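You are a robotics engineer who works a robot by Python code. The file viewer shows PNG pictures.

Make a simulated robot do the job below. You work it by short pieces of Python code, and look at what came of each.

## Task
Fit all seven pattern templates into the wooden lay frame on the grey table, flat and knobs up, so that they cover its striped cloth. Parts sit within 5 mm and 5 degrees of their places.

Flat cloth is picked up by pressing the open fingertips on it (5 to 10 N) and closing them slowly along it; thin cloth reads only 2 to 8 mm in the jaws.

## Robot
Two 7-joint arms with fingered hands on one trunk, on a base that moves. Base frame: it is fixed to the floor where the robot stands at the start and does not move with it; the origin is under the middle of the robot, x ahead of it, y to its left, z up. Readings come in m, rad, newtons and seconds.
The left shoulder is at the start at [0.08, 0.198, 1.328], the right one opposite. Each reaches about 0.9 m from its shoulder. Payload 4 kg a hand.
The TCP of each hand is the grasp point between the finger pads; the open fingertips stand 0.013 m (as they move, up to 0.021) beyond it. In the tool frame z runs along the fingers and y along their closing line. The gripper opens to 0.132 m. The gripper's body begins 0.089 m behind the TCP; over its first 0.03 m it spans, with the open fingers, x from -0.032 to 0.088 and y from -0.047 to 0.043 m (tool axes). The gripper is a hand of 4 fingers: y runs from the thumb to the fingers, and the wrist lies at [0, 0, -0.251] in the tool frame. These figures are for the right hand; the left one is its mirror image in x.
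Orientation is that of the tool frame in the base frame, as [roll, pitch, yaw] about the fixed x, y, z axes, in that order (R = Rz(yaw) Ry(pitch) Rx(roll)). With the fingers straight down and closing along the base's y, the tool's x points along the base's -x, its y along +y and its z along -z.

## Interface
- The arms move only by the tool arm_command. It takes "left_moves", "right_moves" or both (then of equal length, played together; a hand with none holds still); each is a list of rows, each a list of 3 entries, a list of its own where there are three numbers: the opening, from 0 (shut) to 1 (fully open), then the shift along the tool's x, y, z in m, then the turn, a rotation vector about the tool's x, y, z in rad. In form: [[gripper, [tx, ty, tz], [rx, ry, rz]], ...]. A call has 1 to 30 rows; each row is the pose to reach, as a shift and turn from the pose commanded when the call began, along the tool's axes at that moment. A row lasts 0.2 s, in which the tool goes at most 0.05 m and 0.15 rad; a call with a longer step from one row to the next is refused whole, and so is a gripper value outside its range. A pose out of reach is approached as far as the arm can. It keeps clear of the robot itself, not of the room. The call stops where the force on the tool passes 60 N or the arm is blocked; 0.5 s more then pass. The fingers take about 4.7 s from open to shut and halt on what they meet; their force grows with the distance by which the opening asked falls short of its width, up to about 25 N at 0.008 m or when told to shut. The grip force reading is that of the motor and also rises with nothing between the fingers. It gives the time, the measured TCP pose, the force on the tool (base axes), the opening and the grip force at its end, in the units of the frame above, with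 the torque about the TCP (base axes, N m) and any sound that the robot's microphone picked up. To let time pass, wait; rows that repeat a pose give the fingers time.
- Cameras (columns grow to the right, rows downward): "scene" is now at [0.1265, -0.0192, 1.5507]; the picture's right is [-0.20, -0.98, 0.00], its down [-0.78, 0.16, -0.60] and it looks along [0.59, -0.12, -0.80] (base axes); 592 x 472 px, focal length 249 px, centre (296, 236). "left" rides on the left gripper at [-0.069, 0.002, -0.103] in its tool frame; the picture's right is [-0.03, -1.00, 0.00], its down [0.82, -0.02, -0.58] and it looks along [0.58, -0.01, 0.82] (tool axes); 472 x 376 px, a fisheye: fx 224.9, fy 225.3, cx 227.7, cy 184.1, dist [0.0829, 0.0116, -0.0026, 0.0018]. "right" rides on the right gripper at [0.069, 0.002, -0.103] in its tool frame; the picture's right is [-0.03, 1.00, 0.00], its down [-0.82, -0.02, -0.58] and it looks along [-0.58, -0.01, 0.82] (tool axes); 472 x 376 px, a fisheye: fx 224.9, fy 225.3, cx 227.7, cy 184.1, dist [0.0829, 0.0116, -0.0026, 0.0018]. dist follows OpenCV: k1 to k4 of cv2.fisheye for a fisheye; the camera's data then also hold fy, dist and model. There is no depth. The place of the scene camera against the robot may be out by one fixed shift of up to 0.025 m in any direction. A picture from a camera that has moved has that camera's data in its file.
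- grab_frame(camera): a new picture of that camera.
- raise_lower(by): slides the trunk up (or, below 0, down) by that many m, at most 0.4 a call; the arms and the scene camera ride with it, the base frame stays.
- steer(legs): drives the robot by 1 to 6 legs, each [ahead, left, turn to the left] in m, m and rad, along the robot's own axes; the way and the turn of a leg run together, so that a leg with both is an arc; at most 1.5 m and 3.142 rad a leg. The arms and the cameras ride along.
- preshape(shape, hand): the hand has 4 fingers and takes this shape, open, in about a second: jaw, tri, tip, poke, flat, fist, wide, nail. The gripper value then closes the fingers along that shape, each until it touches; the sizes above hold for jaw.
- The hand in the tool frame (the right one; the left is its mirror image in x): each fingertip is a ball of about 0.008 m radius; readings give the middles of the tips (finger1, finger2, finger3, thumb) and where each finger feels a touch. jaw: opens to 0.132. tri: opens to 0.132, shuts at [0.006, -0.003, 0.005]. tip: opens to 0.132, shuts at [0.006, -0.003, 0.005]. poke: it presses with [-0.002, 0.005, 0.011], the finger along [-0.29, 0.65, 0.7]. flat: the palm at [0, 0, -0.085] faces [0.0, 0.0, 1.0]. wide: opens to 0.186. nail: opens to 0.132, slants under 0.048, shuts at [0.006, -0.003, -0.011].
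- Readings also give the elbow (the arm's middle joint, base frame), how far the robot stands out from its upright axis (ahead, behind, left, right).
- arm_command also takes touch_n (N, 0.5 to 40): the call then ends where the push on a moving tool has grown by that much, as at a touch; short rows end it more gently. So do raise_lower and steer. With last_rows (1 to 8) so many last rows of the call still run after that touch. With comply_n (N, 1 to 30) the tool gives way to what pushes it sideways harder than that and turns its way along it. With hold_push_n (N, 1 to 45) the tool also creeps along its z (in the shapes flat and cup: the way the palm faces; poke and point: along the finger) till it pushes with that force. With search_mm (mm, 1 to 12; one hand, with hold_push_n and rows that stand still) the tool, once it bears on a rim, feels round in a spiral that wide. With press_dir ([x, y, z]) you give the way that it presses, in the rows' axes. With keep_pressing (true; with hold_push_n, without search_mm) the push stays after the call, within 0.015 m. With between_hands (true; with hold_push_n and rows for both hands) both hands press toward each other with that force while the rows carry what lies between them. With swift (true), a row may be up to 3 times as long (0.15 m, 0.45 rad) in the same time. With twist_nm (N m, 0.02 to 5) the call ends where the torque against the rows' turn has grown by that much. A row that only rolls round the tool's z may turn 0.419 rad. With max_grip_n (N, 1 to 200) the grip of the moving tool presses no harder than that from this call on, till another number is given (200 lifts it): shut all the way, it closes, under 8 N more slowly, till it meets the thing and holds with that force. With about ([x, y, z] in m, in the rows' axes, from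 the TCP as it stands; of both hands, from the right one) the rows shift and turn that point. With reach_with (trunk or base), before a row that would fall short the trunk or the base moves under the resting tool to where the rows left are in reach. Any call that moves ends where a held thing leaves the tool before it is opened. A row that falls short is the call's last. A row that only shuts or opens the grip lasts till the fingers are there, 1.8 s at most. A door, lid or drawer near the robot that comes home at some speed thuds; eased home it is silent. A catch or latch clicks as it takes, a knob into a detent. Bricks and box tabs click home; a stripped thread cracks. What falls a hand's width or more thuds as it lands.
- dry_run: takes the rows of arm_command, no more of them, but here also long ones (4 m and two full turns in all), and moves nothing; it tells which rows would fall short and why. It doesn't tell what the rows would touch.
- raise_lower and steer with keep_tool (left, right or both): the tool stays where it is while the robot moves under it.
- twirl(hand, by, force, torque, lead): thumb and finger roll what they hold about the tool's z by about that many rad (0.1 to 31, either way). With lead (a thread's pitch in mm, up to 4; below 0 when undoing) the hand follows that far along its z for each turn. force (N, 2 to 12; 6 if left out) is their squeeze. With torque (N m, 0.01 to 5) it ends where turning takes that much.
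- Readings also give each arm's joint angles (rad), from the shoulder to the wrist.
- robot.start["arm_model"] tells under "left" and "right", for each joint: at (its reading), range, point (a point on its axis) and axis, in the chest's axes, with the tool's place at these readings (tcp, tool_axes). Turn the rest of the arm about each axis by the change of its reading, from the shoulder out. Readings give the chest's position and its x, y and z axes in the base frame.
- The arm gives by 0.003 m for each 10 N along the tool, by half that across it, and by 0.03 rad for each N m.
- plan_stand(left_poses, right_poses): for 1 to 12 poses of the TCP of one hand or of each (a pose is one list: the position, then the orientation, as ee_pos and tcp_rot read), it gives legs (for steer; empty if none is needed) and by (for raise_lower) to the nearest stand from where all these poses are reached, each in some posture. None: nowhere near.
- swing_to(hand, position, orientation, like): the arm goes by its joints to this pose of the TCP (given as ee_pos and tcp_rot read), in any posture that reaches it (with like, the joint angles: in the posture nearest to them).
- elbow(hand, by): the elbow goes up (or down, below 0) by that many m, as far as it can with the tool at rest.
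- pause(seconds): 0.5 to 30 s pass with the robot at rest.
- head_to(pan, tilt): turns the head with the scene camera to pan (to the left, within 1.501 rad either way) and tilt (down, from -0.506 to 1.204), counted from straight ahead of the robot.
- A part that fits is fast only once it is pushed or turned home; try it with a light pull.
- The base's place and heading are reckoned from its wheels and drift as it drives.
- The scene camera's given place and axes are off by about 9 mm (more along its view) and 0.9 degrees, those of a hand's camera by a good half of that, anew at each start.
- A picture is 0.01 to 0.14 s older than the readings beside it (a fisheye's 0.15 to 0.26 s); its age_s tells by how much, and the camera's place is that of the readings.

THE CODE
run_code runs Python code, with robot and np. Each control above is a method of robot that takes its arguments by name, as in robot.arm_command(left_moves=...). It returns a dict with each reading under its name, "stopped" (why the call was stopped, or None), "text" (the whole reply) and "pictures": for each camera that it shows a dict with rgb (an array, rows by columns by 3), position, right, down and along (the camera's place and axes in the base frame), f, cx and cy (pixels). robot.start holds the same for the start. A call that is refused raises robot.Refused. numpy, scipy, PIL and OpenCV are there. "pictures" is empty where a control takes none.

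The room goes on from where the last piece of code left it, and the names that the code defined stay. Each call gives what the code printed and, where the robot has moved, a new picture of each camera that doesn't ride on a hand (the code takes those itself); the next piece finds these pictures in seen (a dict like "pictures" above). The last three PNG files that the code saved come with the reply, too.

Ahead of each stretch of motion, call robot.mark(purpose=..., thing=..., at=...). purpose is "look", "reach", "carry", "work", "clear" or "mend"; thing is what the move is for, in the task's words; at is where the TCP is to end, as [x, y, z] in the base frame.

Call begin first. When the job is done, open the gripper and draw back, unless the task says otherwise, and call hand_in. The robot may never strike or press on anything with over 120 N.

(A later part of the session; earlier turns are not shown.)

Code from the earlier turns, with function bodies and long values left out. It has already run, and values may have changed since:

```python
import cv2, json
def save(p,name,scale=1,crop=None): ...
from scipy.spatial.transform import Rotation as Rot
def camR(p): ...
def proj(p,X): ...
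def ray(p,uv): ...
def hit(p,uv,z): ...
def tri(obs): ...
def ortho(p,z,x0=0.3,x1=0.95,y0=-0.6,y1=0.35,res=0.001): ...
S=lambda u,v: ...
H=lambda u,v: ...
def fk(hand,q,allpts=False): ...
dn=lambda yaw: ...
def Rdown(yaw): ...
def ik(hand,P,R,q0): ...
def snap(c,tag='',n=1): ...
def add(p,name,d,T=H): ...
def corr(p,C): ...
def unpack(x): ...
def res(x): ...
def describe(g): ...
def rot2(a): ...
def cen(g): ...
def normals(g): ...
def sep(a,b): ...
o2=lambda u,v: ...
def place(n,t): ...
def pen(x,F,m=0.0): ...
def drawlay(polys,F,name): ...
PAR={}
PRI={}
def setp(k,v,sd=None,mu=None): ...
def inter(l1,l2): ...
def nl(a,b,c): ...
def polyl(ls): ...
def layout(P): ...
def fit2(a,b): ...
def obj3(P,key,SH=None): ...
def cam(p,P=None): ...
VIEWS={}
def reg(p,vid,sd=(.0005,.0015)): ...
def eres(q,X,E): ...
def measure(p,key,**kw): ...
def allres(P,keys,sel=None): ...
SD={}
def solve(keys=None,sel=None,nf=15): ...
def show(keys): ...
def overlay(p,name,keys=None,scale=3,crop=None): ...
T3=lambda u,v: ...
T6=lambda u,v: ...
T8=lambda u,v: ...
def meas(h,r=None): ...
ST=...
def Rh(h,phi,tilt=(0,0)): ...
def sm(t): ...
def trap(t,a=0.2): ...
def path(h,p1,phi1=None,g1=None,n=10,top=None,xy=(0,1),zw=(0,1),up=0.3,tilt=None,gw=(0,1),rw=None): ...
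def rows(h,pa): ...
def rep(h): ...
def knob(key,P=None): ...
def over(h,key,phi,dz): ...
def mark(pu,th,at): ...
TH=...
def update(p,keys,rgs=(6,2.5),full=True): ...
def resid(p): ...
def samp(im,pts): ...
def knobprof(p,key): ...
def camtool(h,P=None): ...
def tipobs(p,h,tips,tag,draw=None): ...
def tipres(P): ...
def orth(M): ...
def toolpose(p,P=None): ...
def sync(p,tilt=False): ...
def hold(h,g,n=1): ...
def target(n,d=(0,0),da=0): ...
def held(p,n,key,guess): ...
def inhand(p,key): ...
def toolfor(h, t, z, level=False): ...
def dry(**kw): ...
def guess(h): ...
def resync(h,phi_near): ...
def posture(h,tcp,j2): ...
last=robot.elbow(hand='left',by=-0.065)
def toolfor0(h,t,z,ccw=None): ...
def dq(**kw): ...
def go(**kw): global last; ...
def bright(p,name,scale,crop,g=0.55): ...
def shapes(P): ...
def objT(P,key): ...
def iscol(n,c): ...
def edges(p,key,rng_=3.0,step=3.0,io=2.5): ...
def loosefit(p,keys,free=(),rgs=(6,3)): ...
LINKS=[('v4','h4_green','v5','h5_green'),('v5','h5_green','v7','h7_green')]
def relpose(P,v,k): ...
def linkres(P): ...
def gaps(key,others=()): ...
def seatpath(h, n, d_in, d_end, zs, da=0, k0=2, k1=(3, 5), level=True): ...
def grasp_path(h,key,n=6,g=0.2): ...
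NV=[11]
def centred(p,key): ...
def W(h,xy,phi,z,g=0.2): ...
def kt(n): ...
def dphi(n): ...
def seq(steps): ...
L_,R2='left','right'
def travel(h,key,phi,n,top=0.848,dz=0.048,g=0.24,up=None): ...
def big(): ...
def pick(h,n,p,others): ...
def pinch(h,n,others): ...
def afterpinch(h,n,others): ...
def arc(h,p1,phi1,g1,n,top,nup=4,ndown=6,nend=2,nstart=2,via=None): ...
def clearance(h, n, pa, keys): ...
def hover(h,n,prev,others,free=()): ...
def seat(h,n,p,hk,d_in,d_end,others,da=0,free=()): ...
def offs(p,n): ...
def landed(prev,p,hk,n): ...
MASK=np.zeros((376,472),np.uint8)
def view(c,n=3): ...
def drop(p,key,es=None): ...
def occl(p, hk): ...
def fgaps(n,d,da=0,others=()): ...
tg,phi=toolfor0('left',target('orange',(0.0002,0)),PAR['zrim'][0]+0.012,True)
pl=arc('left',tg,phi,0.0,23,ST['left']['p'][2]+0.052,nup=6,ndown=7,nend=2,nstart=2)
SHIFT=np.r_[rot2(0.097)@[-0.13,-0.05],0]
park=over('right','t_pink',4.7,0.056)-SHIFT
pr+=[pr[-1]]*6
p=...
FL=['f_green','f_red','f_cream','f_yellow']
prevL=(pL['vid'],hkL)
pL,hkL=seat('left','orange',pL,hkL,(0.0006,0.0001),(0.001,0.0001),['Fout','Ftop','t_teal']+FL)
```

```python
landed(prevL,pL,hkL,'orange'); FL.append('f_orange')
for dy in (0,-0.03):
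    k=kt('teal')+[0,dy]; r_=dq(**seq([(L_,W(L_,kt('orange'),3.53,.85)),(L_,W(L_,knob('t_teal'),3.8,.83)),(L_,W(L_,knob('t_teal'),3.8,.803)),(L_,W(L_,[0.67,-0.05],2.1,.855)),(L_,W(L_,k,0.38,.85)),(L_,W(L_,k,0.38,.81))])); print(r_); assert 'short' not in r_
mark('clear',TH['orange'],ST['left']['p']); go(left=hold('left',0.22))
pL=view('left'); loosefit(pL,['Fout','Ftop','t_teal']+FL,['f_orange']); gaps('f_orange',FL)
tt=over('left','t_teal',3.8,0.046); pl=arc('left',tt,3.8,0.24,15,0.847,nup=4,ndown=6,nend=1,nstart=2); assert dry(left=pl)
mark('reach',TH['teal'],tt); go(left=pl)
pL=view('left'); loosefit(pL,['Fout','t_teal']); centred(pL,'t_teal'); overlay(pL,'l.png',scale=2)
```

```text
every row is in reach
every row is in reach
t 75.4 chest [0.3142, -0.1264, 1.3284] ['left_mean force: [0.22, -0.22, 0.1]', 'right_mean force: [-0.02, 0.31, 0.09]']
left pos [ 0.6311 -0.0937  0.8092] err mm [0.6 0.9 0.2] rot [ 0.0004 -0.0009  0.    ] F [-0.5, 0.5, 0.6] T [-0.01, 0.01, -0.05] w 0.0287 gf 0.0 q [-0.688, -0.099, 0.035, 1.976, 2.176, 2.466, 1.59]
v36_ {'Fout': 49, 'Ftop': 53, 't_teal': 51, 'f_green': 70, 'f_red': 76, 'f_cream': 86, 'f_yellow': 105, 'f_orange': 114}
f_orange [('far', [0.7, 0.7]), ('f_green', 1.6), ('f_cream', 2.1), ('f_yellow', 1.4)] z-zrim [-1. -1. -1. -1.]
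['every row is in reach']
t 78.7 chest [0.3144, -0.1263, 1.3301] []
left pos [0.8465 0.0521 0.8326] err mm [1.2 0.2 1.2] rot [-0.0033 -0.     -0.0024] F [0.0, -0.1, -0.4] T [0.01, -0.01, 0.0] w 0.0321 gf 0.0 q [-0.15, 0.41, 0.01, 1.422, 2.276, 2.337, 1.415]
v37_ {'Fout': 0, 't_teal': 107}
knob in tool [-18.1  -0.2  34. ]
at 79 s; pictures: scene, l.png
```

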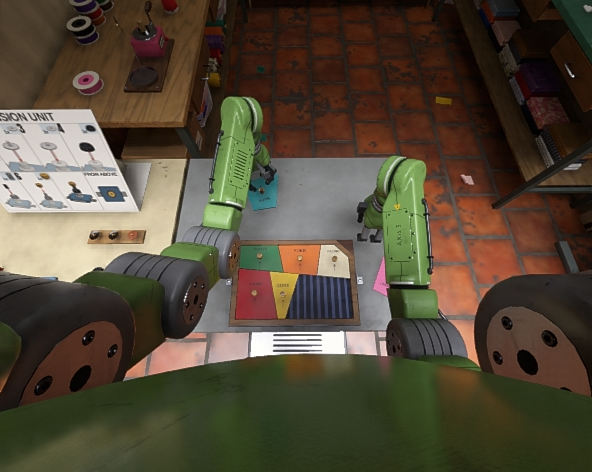

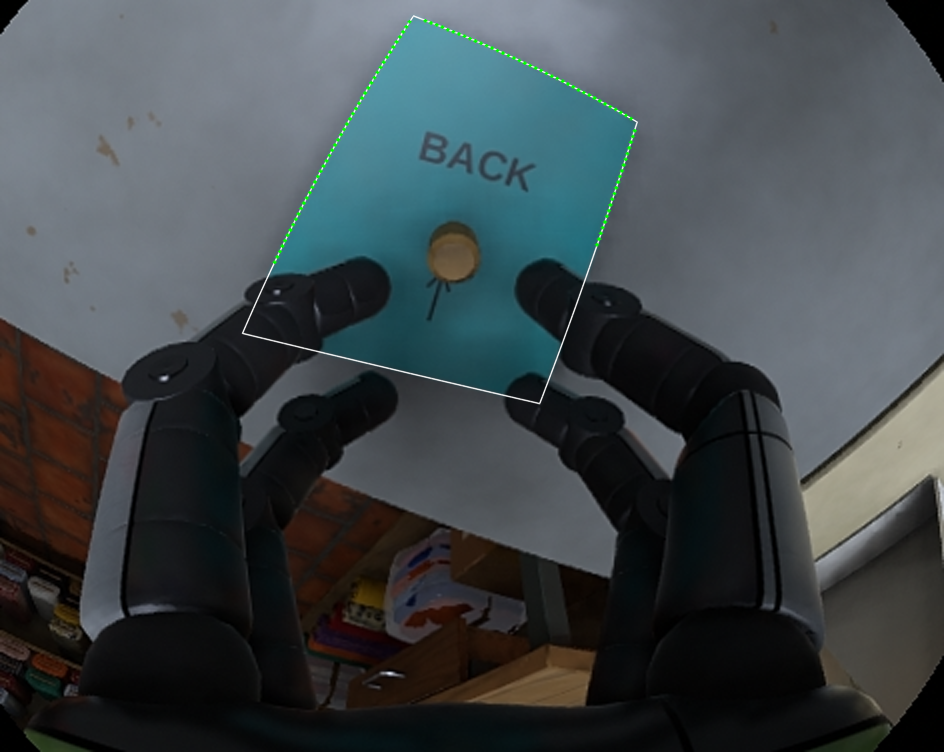

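```python
pL,hkL=pick('left','teal',pL,[]); assert last['left_grip_width']>0.003
print(ST['left']); ST['left']['tilt']*=0.7
fgaps('teal',(-0.0001,0.0006),0,FL)
tg,phi=toolfor0('left',target('teal',(-0.0001,0.0006)),PAR['zrim'][0]+0.013,False)
pl=arc('left',tg,phi,0.0,30,ST['left']['p'][2]+0.05,nup=6,ndown=6,nend=2,nstart=1)
assert clearance('left','teal',pl,FL)>0.006 and dry(left=pl)
mark('carry',TH['teal'],tg)
if go(left=pl):
    prevL=(pL['vid'],hkL); pL,hkL=hover('left','teal',prevL,['Fout','Ftop','t_pink']+FL); occl(pL,hkL); overlay(pL,'l.png')
```

```text
sync left [ 0.3 -0.2  0.5] [ 0.0018  0.0003 -0.0037]
['every row is in reach']
t 80.2 chest [0.3145, -0.1263, 1.3301] []
left pos [0.8454 0.0521 0.8029] err mm [ 0.1  0.2 -0. ] rot [-0.0042 -0.0001  0.0013] F [-0.6, -0.1, -1.3] T [0.01, 0.0, -0.02] w 0.0266 gf 0.1 q [-0.15, 0.421, -0.037, 1.372, 2.372, 2.189, 1.51]
v38_ {'t_teal': 120}
off mm [-0.1 -0.8  0.9]
t 81.9 chest [0.3145, -0.1263, 1.3301] ['left_mean force: [0.16, 0.02, 0.0]', 'left_touch: [[-0.0182, 0.0087, 0.005], -, -, [-0.0194, -0.0065, 0.0052]]', 'right_mean force: [0.0, 0.33, 0.13]']
left pos [0.8455 0.0522 0.8028] err mm [ 0.2  0.3 -0.1] rot [-0.003  -0.0017  0.0013] F [0.0, -0.3, -0.3] T [0.04, 0.0, -0.01] w 0.0072 gf 10.3 q [-0.15, 0.421, -0.035, 1.374, 2.372, 2.189, 1.51]
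v39_ {'h39_teal': 145}
in hand knob [-0.0181  0.001   0.0173] pose [ 0.8368  0.0415  0.7855 -2.7351 -0.0003  0.0016] sd [0.0044 0.0044 0.001  0.0102 0.0039 0.0037]
sync left [ 0.1  0.6 -0. ] [ 0.0011 -0.0074  0.0002]
{'p': array([0.8455, 0.0525, 0.8029]), 'phi': np.float64(3.796513436515973), 'tilt': array([ 0.002 , -0.0073]), 'g': 0.0}
f0_teal [('near', [0.9, 0.9]), ('f_cream', 2.1), ('f_yellow', 1.3), ('f_orange', 1.5)] z-zrim [-1. -1. -1. -1.]
clearance (np.float64(0.0144), 'f_yellow')
['every row is in reach']
t 88.7 chest [0.3128, -0.1274, 1.3268] ['left_touch: [[-0.0171, 0.0083, 0.0053], -, -, [-0.0186, -0.0076, 0.005]]']
left pos [ 0.4921 -0.149   0.8268] err mm [-0.3  0.2  2. ] rot [-0.007   0.0028  0.0017] F [-0.8, -0.4, 0.0] T [-0.01, -0.01, -0.02] w 0.0072 gf 10.4 q [-1.175, -0.506, 0.504, 1.904, 2.213, 2.436, -1.073]
moved in hand (free fit) [0.2 0.5 0.2] [-0.0452  0.0114  0.0016] [0.0001 0.0004 0.0002 0.0041 0.0286 0.0124]
v40_ {'h40_teal': 92, 'Fout': 65, 'Ftop': 61, 't_pink': 40, 'f_green': 0, 'f_red': 46, 'f_cream': 88, 'f_yellow': 60, 'f_orange': 35}
h40_teal [('near', [0.6, 1.1]), ('f_cream', 2.1), ('f_yellow', 1.2), ('f_orange', 1.5)] z-zrim [18.1 12.1 11.6 21.5]
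v40_ h40_teal [(0, 44, 0.02, 0.3), (1, 30, -0.0, 0.3), (2, 4, 0.27, 0.3), (3, 14, -0.01, 0.3)]
v40_ Fout [(0, 12, 0.77, 0.3), (1, 49, 0.02, 0.3), (2, 4, -0.26, 0.3)]
v40_ t_pink [(0, 12, 0.2, 0.45), (1, 12, -0.04, 0.3), (3, 16, -0.07, 0.45)]
v40_ f_red [(1, 15, -0.3, 0.5), (2, 31, 0.68, 0.5)]
v40_ f_cream [(1, 11, 0.27, 0.5), (2, 43, 0.36, 0.8), (3, 28, 0.17, 0.5), (4, 6, 0.26, 0.5)]
v40_ f_yellow [(1, 27, -0.9, 0.8), (3, 33, -0.56, 0.5)]
v40_ f_orange [(0, 11, -0.04, 0.5), (3, 24, -0.49, 0.8)]
v40_ Ftop [(0, 7, 0.03, 0.68), (1, 48, -0.1, 0.68), (2, 6, 0.09, 0.68)]
at 89 s; pictures: scene, l.png
```

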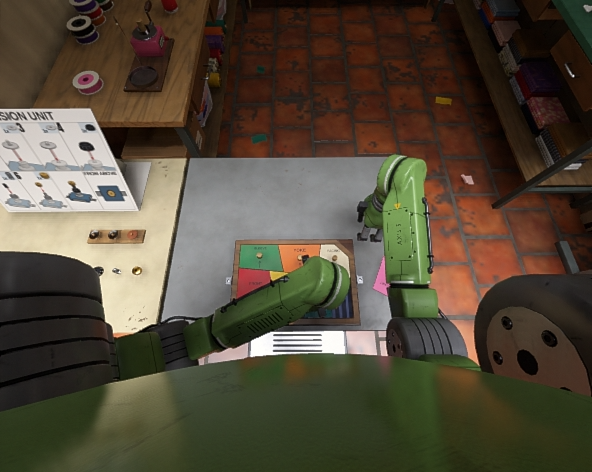

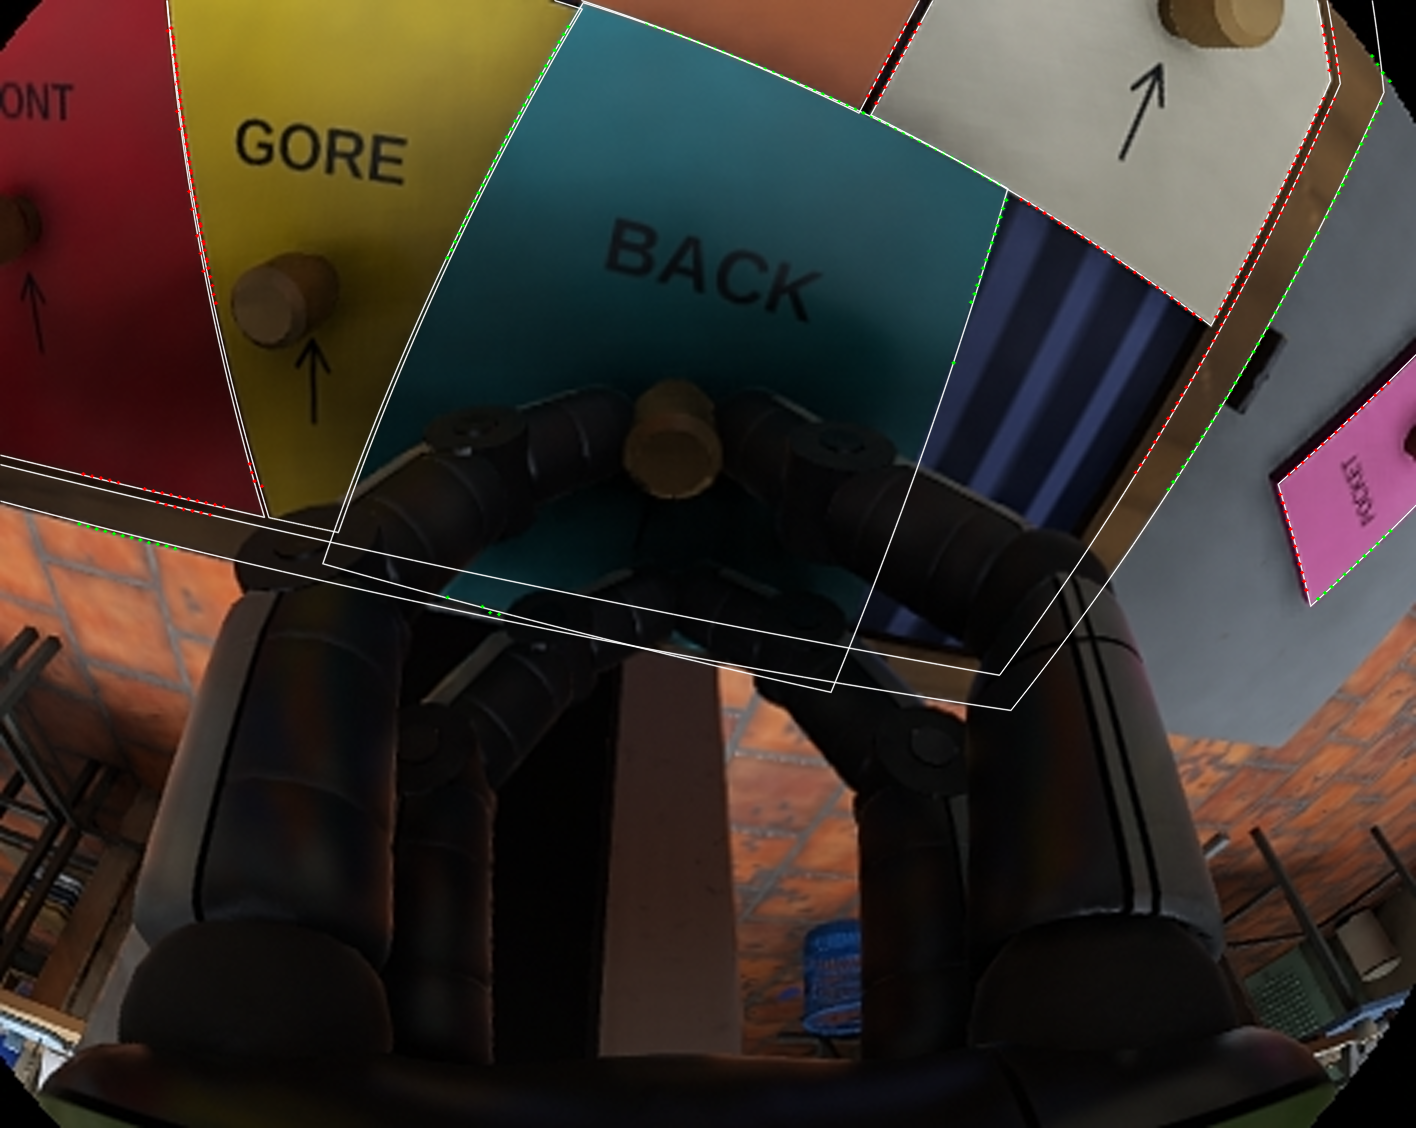

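```python
raw=snap('left',n=10)['rgb']; pL['rgb']=(255*(raw/255.)**0.6).astype(np.uint8)
q0=VIEWS[prevL[0]]; Ra,ta=relpose(PAR,*prevL); q=cam(pL); M=camR(q)@Ra; PAR[hkL]=np.r_[q['position']+camR(q)@ta,np.arctan2(M[1,0],M[0,0]),np.cross([0,0,1],M[:,2])[:2]]
for rg in (3,2): print(measure(pL,hkL,rng_=rg)); solve([hkL,pL['vid']],sel=lambda v,k:v==pL['vid'])
Rb,tb=relpose(PAR,pL['vid'],hkL); Rc=camR(cam(pL)); print(np.round(Rc@(tb-ta)*1000,1),Rc@Rot.from_matrix(Rb@Ra.T).as_rotvec(),SD[hkL]); resid(pL); gaps(hkL,FL)
overlay(pL,'l.png')
def hp(im): g=np.log(im.astype(np.float32).mean(2)+6); return np.clip(128+300*(g-cv2.GaussianBlur(g,(0,0),3)),0,255)
a,b=hp(q0['rgb']),hp(raw); save(np.stack([a,b,b],2).astype(np.uint8),'k.png',5,(100,0,350,235))
```

```text
133
136
[ 0.1 -0.1 -0.1] [-0.0018 -0.0103  0.0047] [0.0003 0.0002 0.0002 0.0026 0.009  0.0056]
v40_ h40_teal [(0, 43, -0.04, 0.3), (1, 56, 0.02, 0.3), (2, 7, -0.14, 0.3), (3, 30, -0.01, 0.3)]
v40_ Fout [(0, 12, 0.76, 0.3), (1, 49, 0.0, 0.3), (2, 4, -0.28, 0.3)]
v40_ t_pink [(0, 12, 0.16, 0.45), (1, 12, -0.02, 0.3), (3, 16, -0.02, 0.45)]
v40_ f_red [(1, 15, -0.45, 0.5), (2, 31, 0.56, 0.5)]
v40_ f_cream [(1, 11, 0.32, 0.5), (2, 25, -0.13, 0.8), (3, 28, 0.14, 0.5), (4, 6, 0.3, 0.5)]
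v40_ f_yellow [(3, 33, -0.32, 0.5)]
v40_ f_orange [(0, 10, -0.1, 0.5)]
v40_ Ftop [(0, 7, -0.09, 0.68), (1, 48, -0.11, 0.68), (2, 6, 0.12, 0.68)]
h40_teal [('near', [0.9, 1.5]), ('f_cream', 1.5), ('f_yellow', 1.9), ('f_orange', 1.1)] z-zrim [17.1 16.3 13.9 15.5]
at 89 s; pictures: l.png, k.png
```

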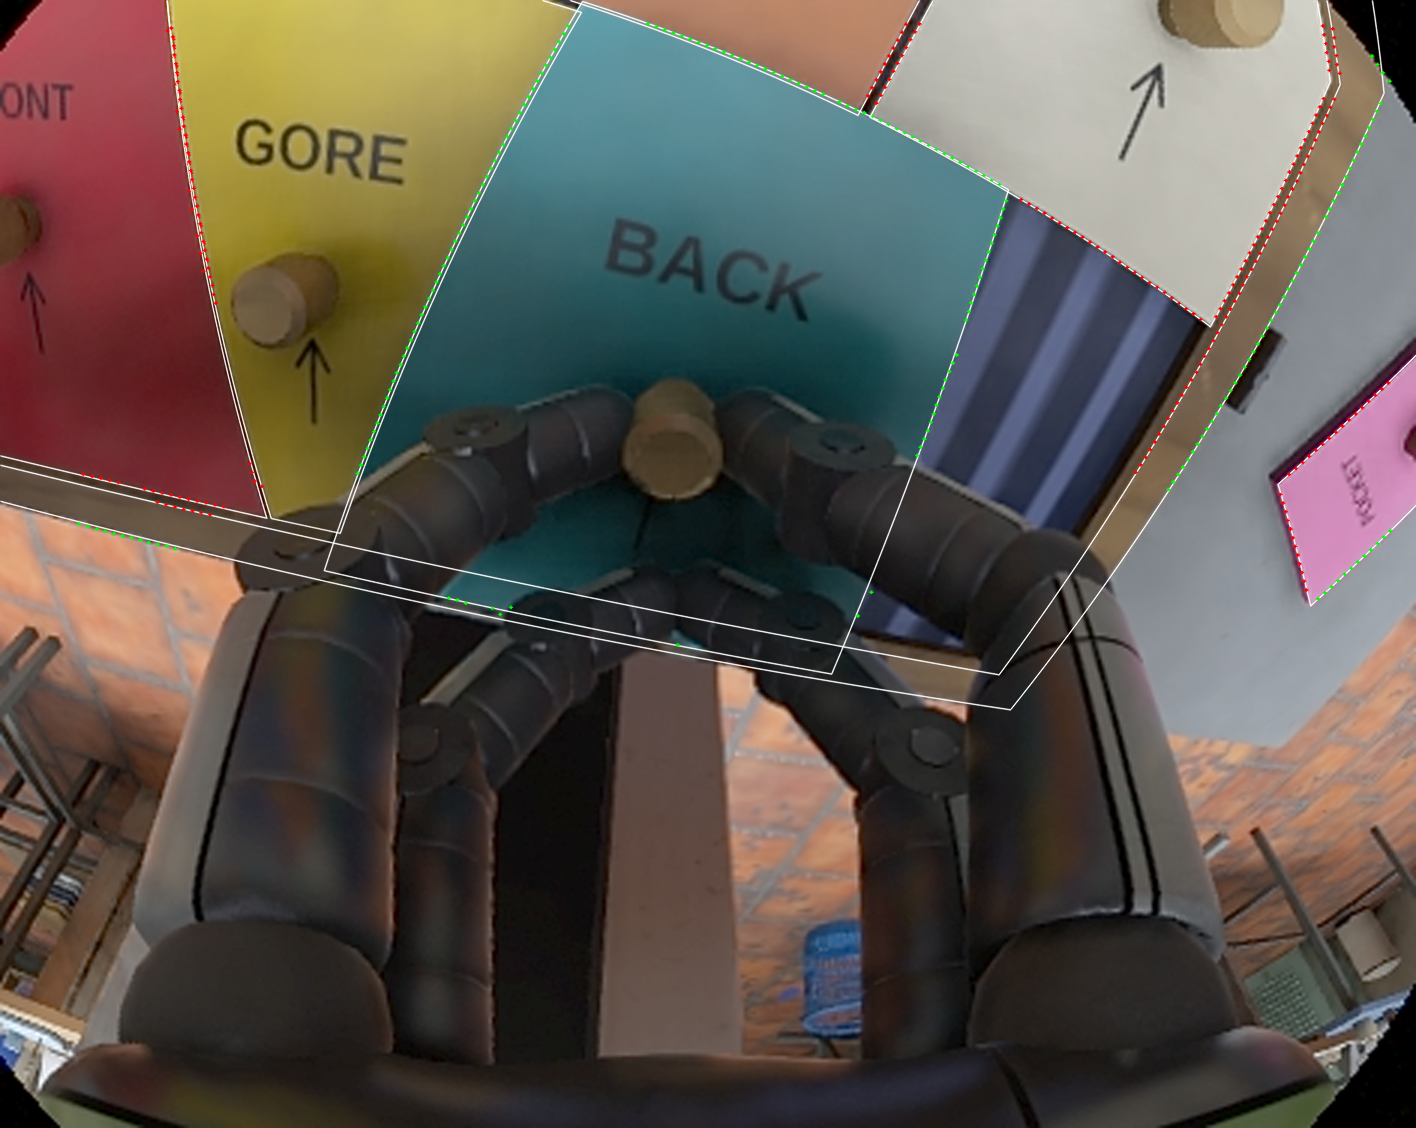

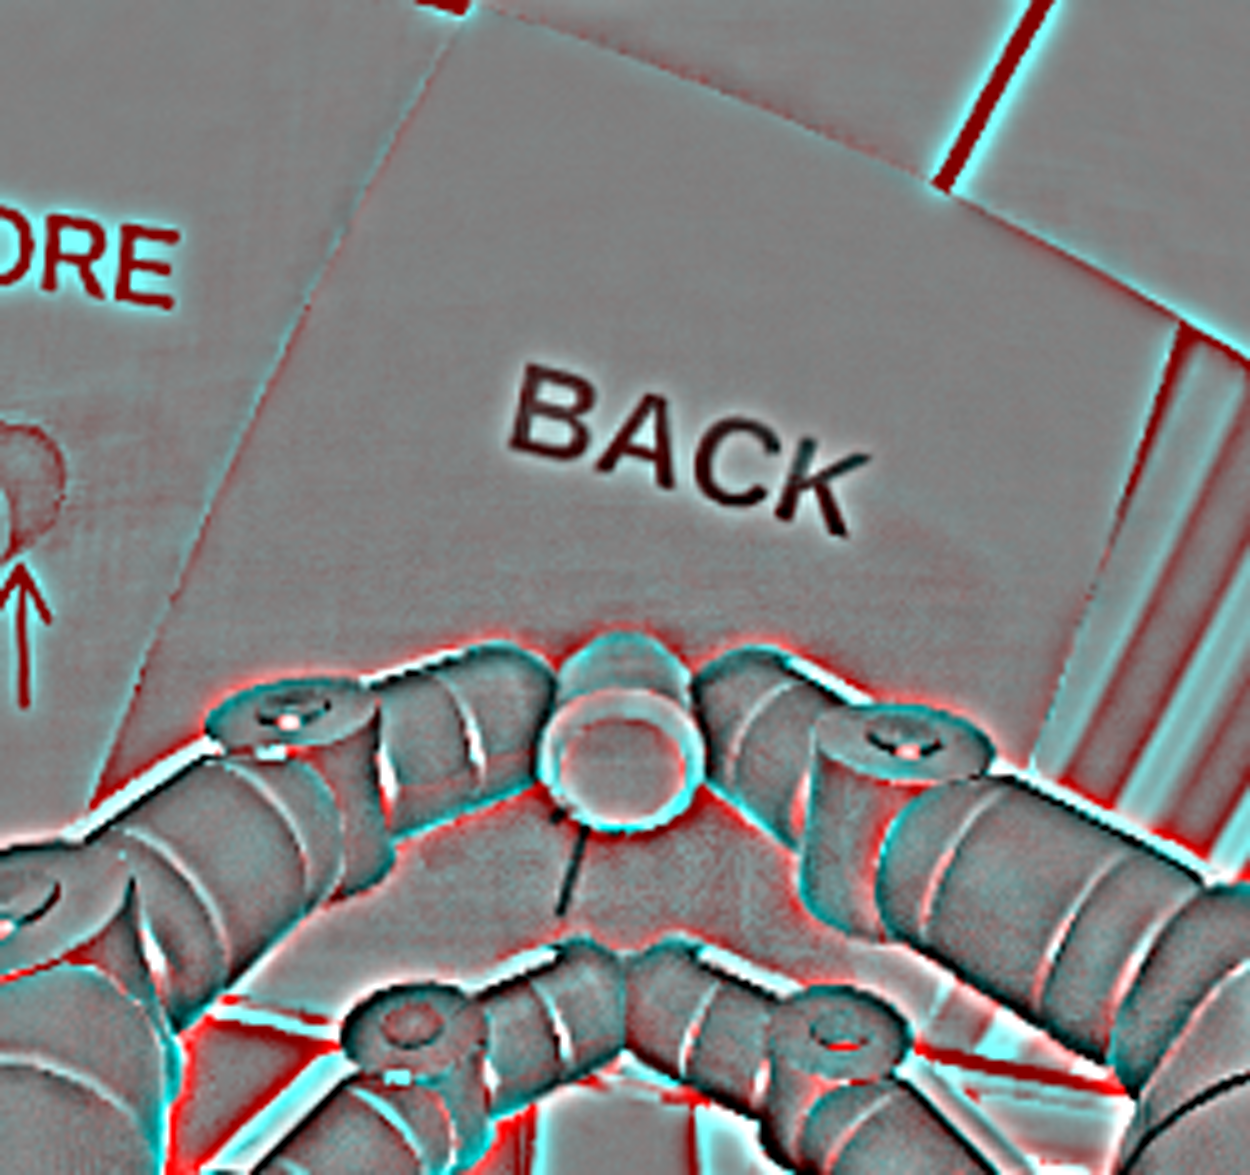

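```python
LINKS.append((*prevL,pL['vid'],hkL))
for k in ['Fout','Ftop','t_pink']+FL: measure(pL,k,rng_=1.5 if k=='Ftop' else 2.5)
occl(pL,hkL)
def local(vs,ks):
    print(solve(list(vs)+list(ks),sel=lambda v,k:v in vs or k in ks,nf=8))
local([prevL[0],pL['vid']],[prevL[1],hkL,'f_yellow','f_orange']); resid(pL); gaps(hkL,FL); print(PAR[hkL],PAR[pL['vid']])
fgaps('teal',(-0.0004,0.0001),0,FL); fgaps('teal',(-0.0007,0.0014),0,FL)
prevL=(pL['vid'],hkL); pL,hkL=seat('left','teal',pL,hkL,(-0.0004,0.0001),(-0.0007,0.0014),['Fout','Ftop','t_pink']+FL); bright(pL,'l.png',3,None)
```

```text
(np.float64(135.69419519474482), 1433)
v40_ h40_teal [(0, 43, -0.06, 0.3), (1, 56, 0.05, 0.3), (2, 7, -0.27, 0.3), (3, 30, 0.08, 0.3)]
v40_ Fout [(0, 17, 0.68, 0.3), (1, 49, -0.01, 0.3), (2, 4, -0.17, 0.3)]
v40_ t_pink [(0, 12, 0.13, 0.45), (1, 12, 0.02, 0.3), (3, 16, 0.05, 0.45)]
v40_ f_red [(1, 23, -0.42, 0.5), (2, 51, -0.12, 0.5)]
v40_ f_cream [(1, 10, 0.28, 0.5), (2, 25, -0.01, 0.8), (3, 28, 0.16, 0.5), (4, 6, 0.24, 0.5)]
v40_ f_yellow [(3, 53, -0.36, 0.5)]
v40_ Ftop [(0, 22, -0.37, 0.68), (1, 48, -0.13, 0.68), (2, 5, 0.1, 0.68)]
h40_teal [('near', [0.9, 1.5]), ('f_cream', 1.6), ('f_yellow', 1.9), ('f_orange', 1.1)] z-zrim [16.7 15.8 14.  15.7]
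[ 0.5044 -0.1417  0.8099  0.1071 -0.0129 -0.0118] [ 0.0003  0.0006  0.0008 -0.0001 -0.0003 -0.0015]
f0_teal [('near', [0.6, 0.6]), ('f_cream', 2.4), ('f_yellow', 1.8), ('f_orange', 1.7)] z-zrim [-1. -1. -1. -1.]
f0_teal [('near', [0.3, 0.3]), ('f_cream', 2.8), ('f_yellow', 0.7), ('f_orange', 2.2)] z-zrim [-1. -1. -1. -1.]
in hand knob [-0.0182  0.0009  0.0173] pose [ 0.5044 -0.1417  0.8099  0.1071 -0.0129 -0.0118] sd [0.0002 0.0002 0.0002 0.0024 0.0057 0.0043]
sync left [ 0.3 -0.2  2.7] [-0.0085  0.0029  0.0012]
[[ -0.5  -0.2  -7.9]
 [ -1.    1.  -15.6]] -0.0045690231521913205 [0.0091 0.0083]
['every row is in reach']
t 91.2 chest [0.3128, -0.1276, 1.3268] ['left_touch: [[-0.0181, 0.0093, 0.0054], -, -, [-0.0193, -0.0067, 0.0056]]', "stopped in row 10 (left hand): the force on the tool changed by as much as was asked; the commanded pose now lies on the row's line, as far along as the tool got"]
left pos [ 0.4926 -0.1474  0.8111] err mm [0. 0. 0.] rot [ 0. -0. -0.] F [-0.1, -0.1, 0.6] T [0.02, -0.02, -0.01] w 0.0074 gf 9.1 q [-1.18, -0.487, 0.457, 1.887, 2.257, 2.37, -1.03]
moved in hand (free fit) [-0.3  0.   0.6] [ 0.0135 -0.0008 -0.0004] [0.0001 0.0004 0.0002 0.0044 0.0239 0.0129]
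v41_ {'h41_teal': 93, 'Fout': 57, 'Ftop': 52, 't_pink': 27, 'f_green': 0, 'f_red': 47, 'f_cream': 88, 'f_yellow': 68, 'f_orange': 36}
h41_teal [('near', [0.9, 0.6]), ('f_cream', 2.4), ('f_yellow', 0.4), ('f_orange', 1.6)] z-zrim [-0.5  0.2 -0.7 -1.8]
v41_ h41_teal [(0, 44, 0.0, 0.3), (1, 21, -0.06, 0.3), (2, 7, -0.0, 0.3), (3, 21, -0.02, 0.3)]
v41_ Fout [(0, 16, -0.01, 0.3), (1, 41, -0.0, 0.3)]
v41_ t_pink [(0, 12, 0.09, 0.45), (1, 6, -0.02, 0.3), (3, 9, -0.03, 0.45)]
v41_ f_red [(1, 15, -0.0, 0.5), (2, 32, 0.39, 0.5)]
v41_ f_cream [(1, 11, 0.2, 0.5), (2, 46, -0.01, 0.8), (3, 31, 0.19, 0.5)]
v41_ f_yellow [(1, 34, 0.1, 0.5), (3, 34, -0.04, 0.5)]
v41_ f_orange [(0, 11, -0.03, 0.5), (3, 25, -0.2, 0.8)]
v41_ Ftop [(0, 7, 0.28, 0.68), (1, 45, -0.04, 0.68)]
at 91 s; pictures: scene, l.png
```

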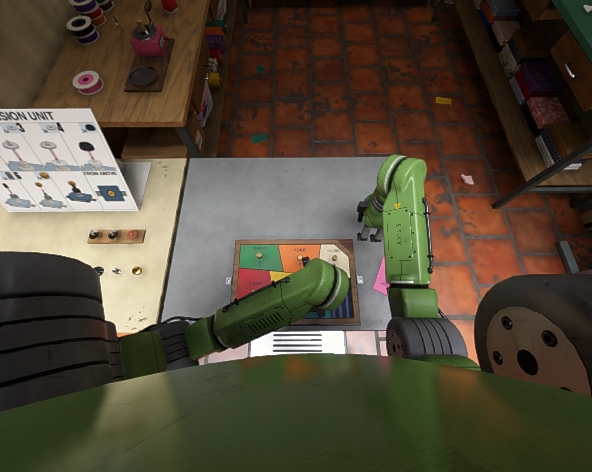

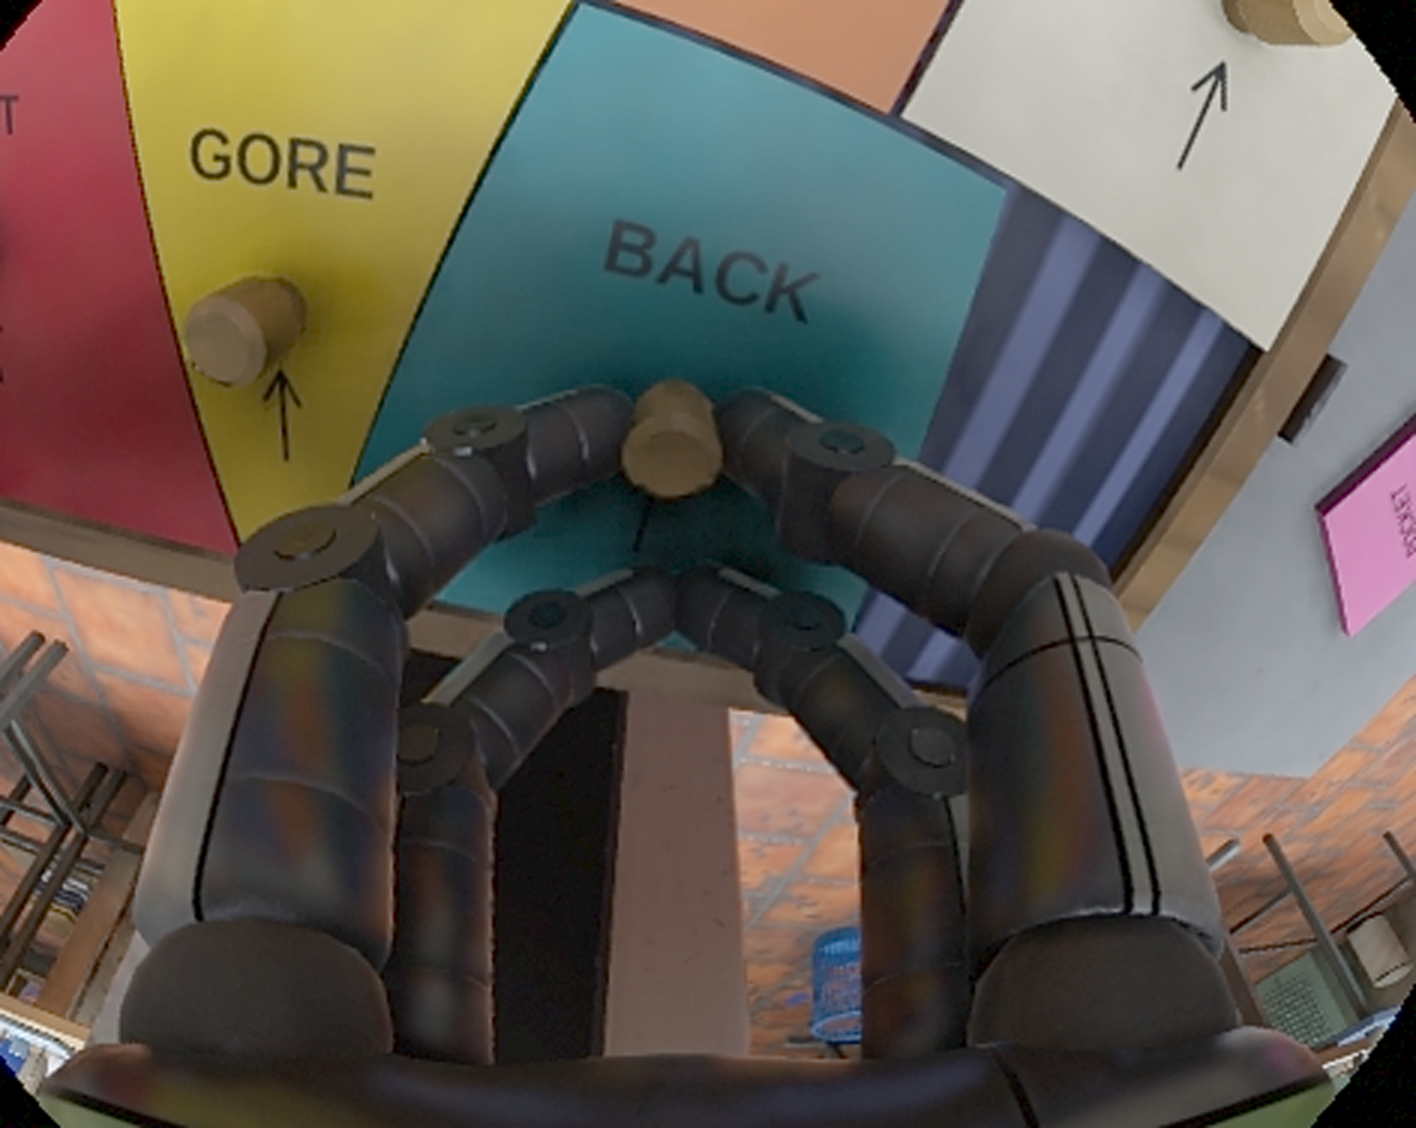

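```python
landed(prevL,pL,hkL,'teal'); FL.append('f_teal')
mark('clear',TH['teal'],[0.70,0.08,0.95]); go(left=hold('left',0.22))
pL=view('left',6); pL['rgb']=(255*(pL['rgb']/255.)**0.7).astype(np.uint8); loosefit(pL,['Fout','Ftop','t_pink']+FL,['f_teal'],rgs=(5,2.5)); gaps('f_teal',FL); fgaps('pink',(-0.0003,0.0004),0,FL)
pl=arc('left',[0.70,0.08,0.95],0.5,0.6,17,0.85,nup=4,ndown=6,nend=0,nstart=2)
z0=ST['left']['p'][2]
for i,w in enumerate(pl): t=(i+1)/17; w['p'][2]=z0+0.035*sm((i+1)/4)+(0.95-0.035-z0)*sm(t); w['g']=0.22+0.38*np.clip((i-3)/12,0,1)
assert dry(left=pl); assert go(left=pl)
tp_=over('right','t_pink',4.7,0.056); d=rot2(-0.097)@(tp_-meas('right')[0])[:2]; print(d)
mark('reach',TH['pink'],tp_); last=robot.steer(legs=[[float(d[0]),float(d[1]),0.0]]); print(last['stopped'],last['robot x, y, heading'],last['time_s'])
resync('right',4.7); resync('left',0.5); print(ST)
p=view('right'); PRI[p['vid']][1][:]=[.005,.005,.0012,.0025,.0025,.01]; overlay(p,'r.png',['t_pink','Fout'],scale=2)
```

```text
t 92.7 chest [0.3128, -0.1275, 1.3268] ['left_mean force: [-0.03, -0.06, 0.31]', 'right_mean force: [-0.18, 0.08, -0.19]']
left pos [ 0.4924 -0.1472  0.8108] err mm [-0.2  0.2 -0.3] rot [ 0.0022 -0.0003 -0.    ] F [-0.3, 0.1, 0.1] T [0.02, 0.0, 0.0] w 0.0286 gf 0.1 q [-1.18, -0.487, 0.457, 1.887, 2.258, 2.37, -1.03]
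v42_ {'Fout': 66, 'Ftop': 69, 't_pink': 25, 'f_green': 0, 'f_red': 73, 'f_cream': 86, 'f_yellow': 98, 'f_orange': 0, 'f_teal': 121}
f_teal [('near', [0.9, 0.4]), ('f_cream', 2.6), ('f_yellow', -0.2), ('f_orange', 1.7)] z-zrim [-1. -1. -1. -1.]
f0_pink [('near', [0.7, 0.7]), ('right', [1.4, 1.4]), ('f_cream', 2.2), ('f_teal', 2.3)] z-zrim [-1. -1. -1. -1.]
['every row is in reach']
t 96.5 chest [0.3132, -0.1261, 1.3275] []
left pos [0.7001 0.0801 0.9492] err mm [ 0.1  0.1 -0.8] rot [ 0.0062  0.0045 -0.0054] F [-0.6, -0.4, 0.8] T [-0.02, 0.01, 0.01] w 0.0788 gf 0.0 q [-0.098, -0.667, 1.421, 1.276, 1.927, 2.765, -2.285]
[-0.1302 -0.0482]
None [0.1887, -0.1868, 0.095] 98.5
{'right': {'p': array([ 0.5844, -0.3514,  0.841 ]), 'phi': np.float64(4.688168529125123), 'tilt': array([ 0.0059, -0.0057]), 'g': 0.24}, 'left': {'p': array([0.5722, 0.0182, 0.9486]), 'phi': np.float64(0.5035827645661062), 'tilt': array([0.0043, 0.0058]), 'g': np.float64(0.6)}}
at 98 s; pictures: scene, r.png
```

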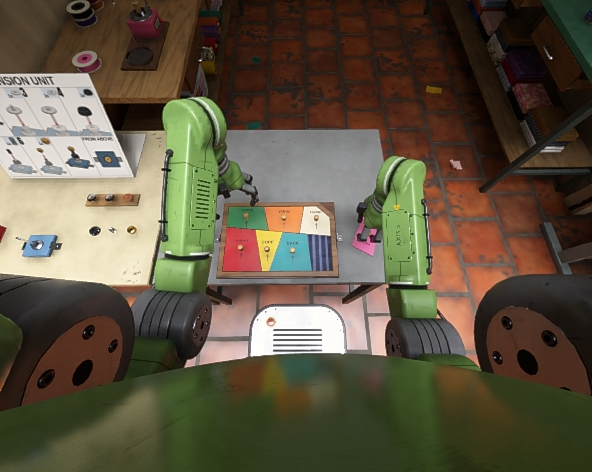

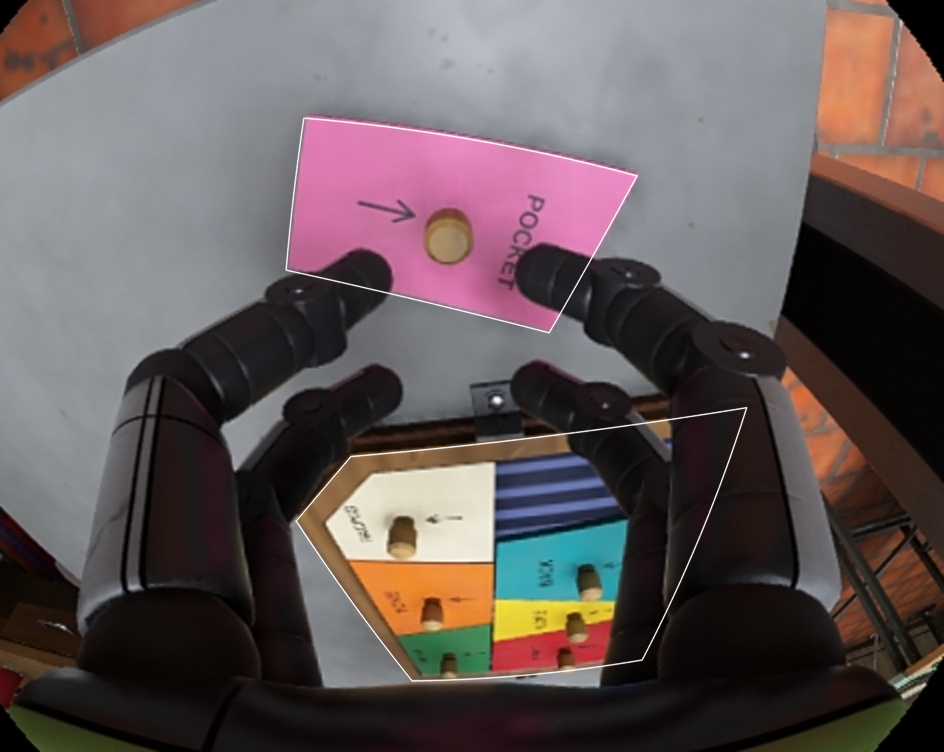

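```python
def view(c,n=3):
    p=snap(c,n=max(n,4)); reg(p,f'v{NV[0]}_',(.002,.003)); NV[0]+=1
    if c!='scene': p['mask']=MASK
    return p
loosefit(p,['t_pink','Fout','Ftop']+FL); centred(p,'t_pink'); print(PAR[p['vid']])
p,hk=pick('right','pink',p,['Fout','Ftop','f_cream','f_teal']); assert last['right_grip_width']>0.003
print(ST['right']); ST['right']['tilt']*=0.6
tg,phi=toolfor0('right',target('pink',(-0.0003,0.0003)),PAR['zrim'][0]+0.012,False)
pr=arc('right',tg,phi,0.0,26,ST['right']['p'][2]+0.047,nup=6,ndown=6,nend=2,nstart=2)
assert clearance('right','pink',pr,FL)>0.006 and dry(right=pr)
mark('carry',TH['pink'],tg)
if go(right=pr):
    prev=(p['vid'],hk); p,hk=hover('right','pink',prev,['Fout','Ftop']+FL); occl(p,hk); overlay(p,'r.png')
```

```text
v43_ {'t_pink': 102, 'Fout': 27, 'Ftop': 17, 'f_green': 28, 'f_red': 25, 'f_cream': 49, 'f_yellow': 29, 'f_orange': 54, 'f_teal': 32}
knob in tool [16.8 -1.9 42.6]
[0.0013 0.0004 0.0005 0.0005 0.0015 0.0044]
sync right [ 1.1  2.3 -0.4] [ 0.001  -0.0015  0.0035]
['every row is in reach']
t 99.9 chest [0.1875, -0.1881, 1.3303] []
right pos [ 0.5885 -0.3476  0.8019] err mm [ 0.8  0.  -1.1] rot [ 0.0016  0.0039 -0.0014] F [0.6, -0.6, 0.1] T [0.01, 0.0, 0.0] w 0.0251 gf 0.0 q [0.002, -0.63, 1.004, 1.323, 2.433, 2.091, -0.593]
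v44_ {'t_pink': 120, 'Fout': 34, 'Ftop': 29, 'f_cream': 60, 'f_teal': 29}
off mm [ 0.7  1.9 -0.5]
t 101.5 chest [0.1875, -0.1881, 1.3302] ['left_mean force: [0.03, 0.01, 0.05]', 'right_mean force: [-0.12, 0.05, 0.03]', 'right_touch: [[0.0191, 0.008, 0.0047], -, -, [0.0175, -0.0089, 0.0049]]']
right pos [ 0.5878 -0.3474  0.8016] err mm [ 0.1  0.2 -1.4] rot [ 0.0016  0.0019 -0.0014] F [-0.6, -0.2, -1.2] T [0.05, 0.0, -0.03] w 0.0089 gf 10.3 q [0.002, -0.63, 1.002, 1.323, 2.435, 2.089, -0.593]
v45_ {'h45_pink': 153, 'Fout': 34, 'Ftop': 29, 'f_cream': 59, 'f_teal': 29}
in hand knob [ 0.0187 -0.0005  0.0158] pose [ 0.5873 -0.3652  0.7853  2.8576  0.0006  0.0001] sd [0.0007 0.0008 0.0007 0.0053 0.0035 0.0038]
sync right [ 1.3  0.9 -1.8] [ 0.0039  0.0025 -0.0028]
{'p': array([ 0.589 , -0.3467,  0.8012]), 'phi': np.float64(4.6888659865691436), 'tilt': array([ 0.0073, -0.0011]), 'g': 0.0}
clearance (1, None)
['every row is in reach']
t 107.0 chest [0.1873, -0.1879, 1.3303] ['right_touch: [[0.0187, 0.0081, 0.0053], -, -, [0.0178, -0.0078, 0.0048]]']
right pos [ 0.5203 -0.2429  0.8238] err mm [-0.5 -0.7  1.6] rot [-0.0009  0.0024  0.0012] F [-0.3, -0.9, -0.2] T [0.02, -0.01, 0.02] w 0.0088 gf 10.1 q [-0.428, -0.452, 0.487, 1.854, 2.211, 2.428, 2.368]
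moved in hand (free fit) [-0.8  0.2 -0.3] [ 0.0055 -0.0275  0.0081] [0.0004 0.0002 0.0002 0.0045 0.0103 0.0135]
v46_ {'h46_pink': 126, 'Fout': 73, 'Ftop': 31, 'f_green': 0, 'f_red': 0, 'f_cream': 67, 'f_yellow': 0, 'f_orange': 64, 'f_teal': 108}
h46_pink [('near', [-1.6, -1.3]), ('right', [1.2, 0.9]), ('f_cream', 4.3), ('f_teal', 2.3)] z-zrim [13.3 15.9  9.5  7.7]
v46_ h46_pink [(0, 22, 0.14, 0.3), (1, 71, -0.76, 0.8), (2, 29, 0.07, 0.3), (3, 4, -0.1, 0.3)]
v46_ Fout [(0, 41, 0.24, 0.3), (2, 6, -0.16, 0.3), (3, 26, 0.02, 0.3)]
v46_ f_cream [(0, 15, 0.01, 0.5), (1, 34, 0.19, 0.5), (2, 13, 0.12, 0.5), (4, 5, 0.02, 0.5)]
v46_ f_orange [(0, 34, 0.34, 0.69), (1, 15, -0.0, 0.5), (3, 15, -0.05, 0.5)]
v46_ f_teal [(0, 28, -0.1, 0.5), (2, 15, -0.38, 0.5), (3, 65, 0.11, 0.5)]
v46_ Ftop [(0, 18, -0.29, 0.68), (3, 13, 1.25, 0.68)]
at 107 s; pictures: scene, r.png
```

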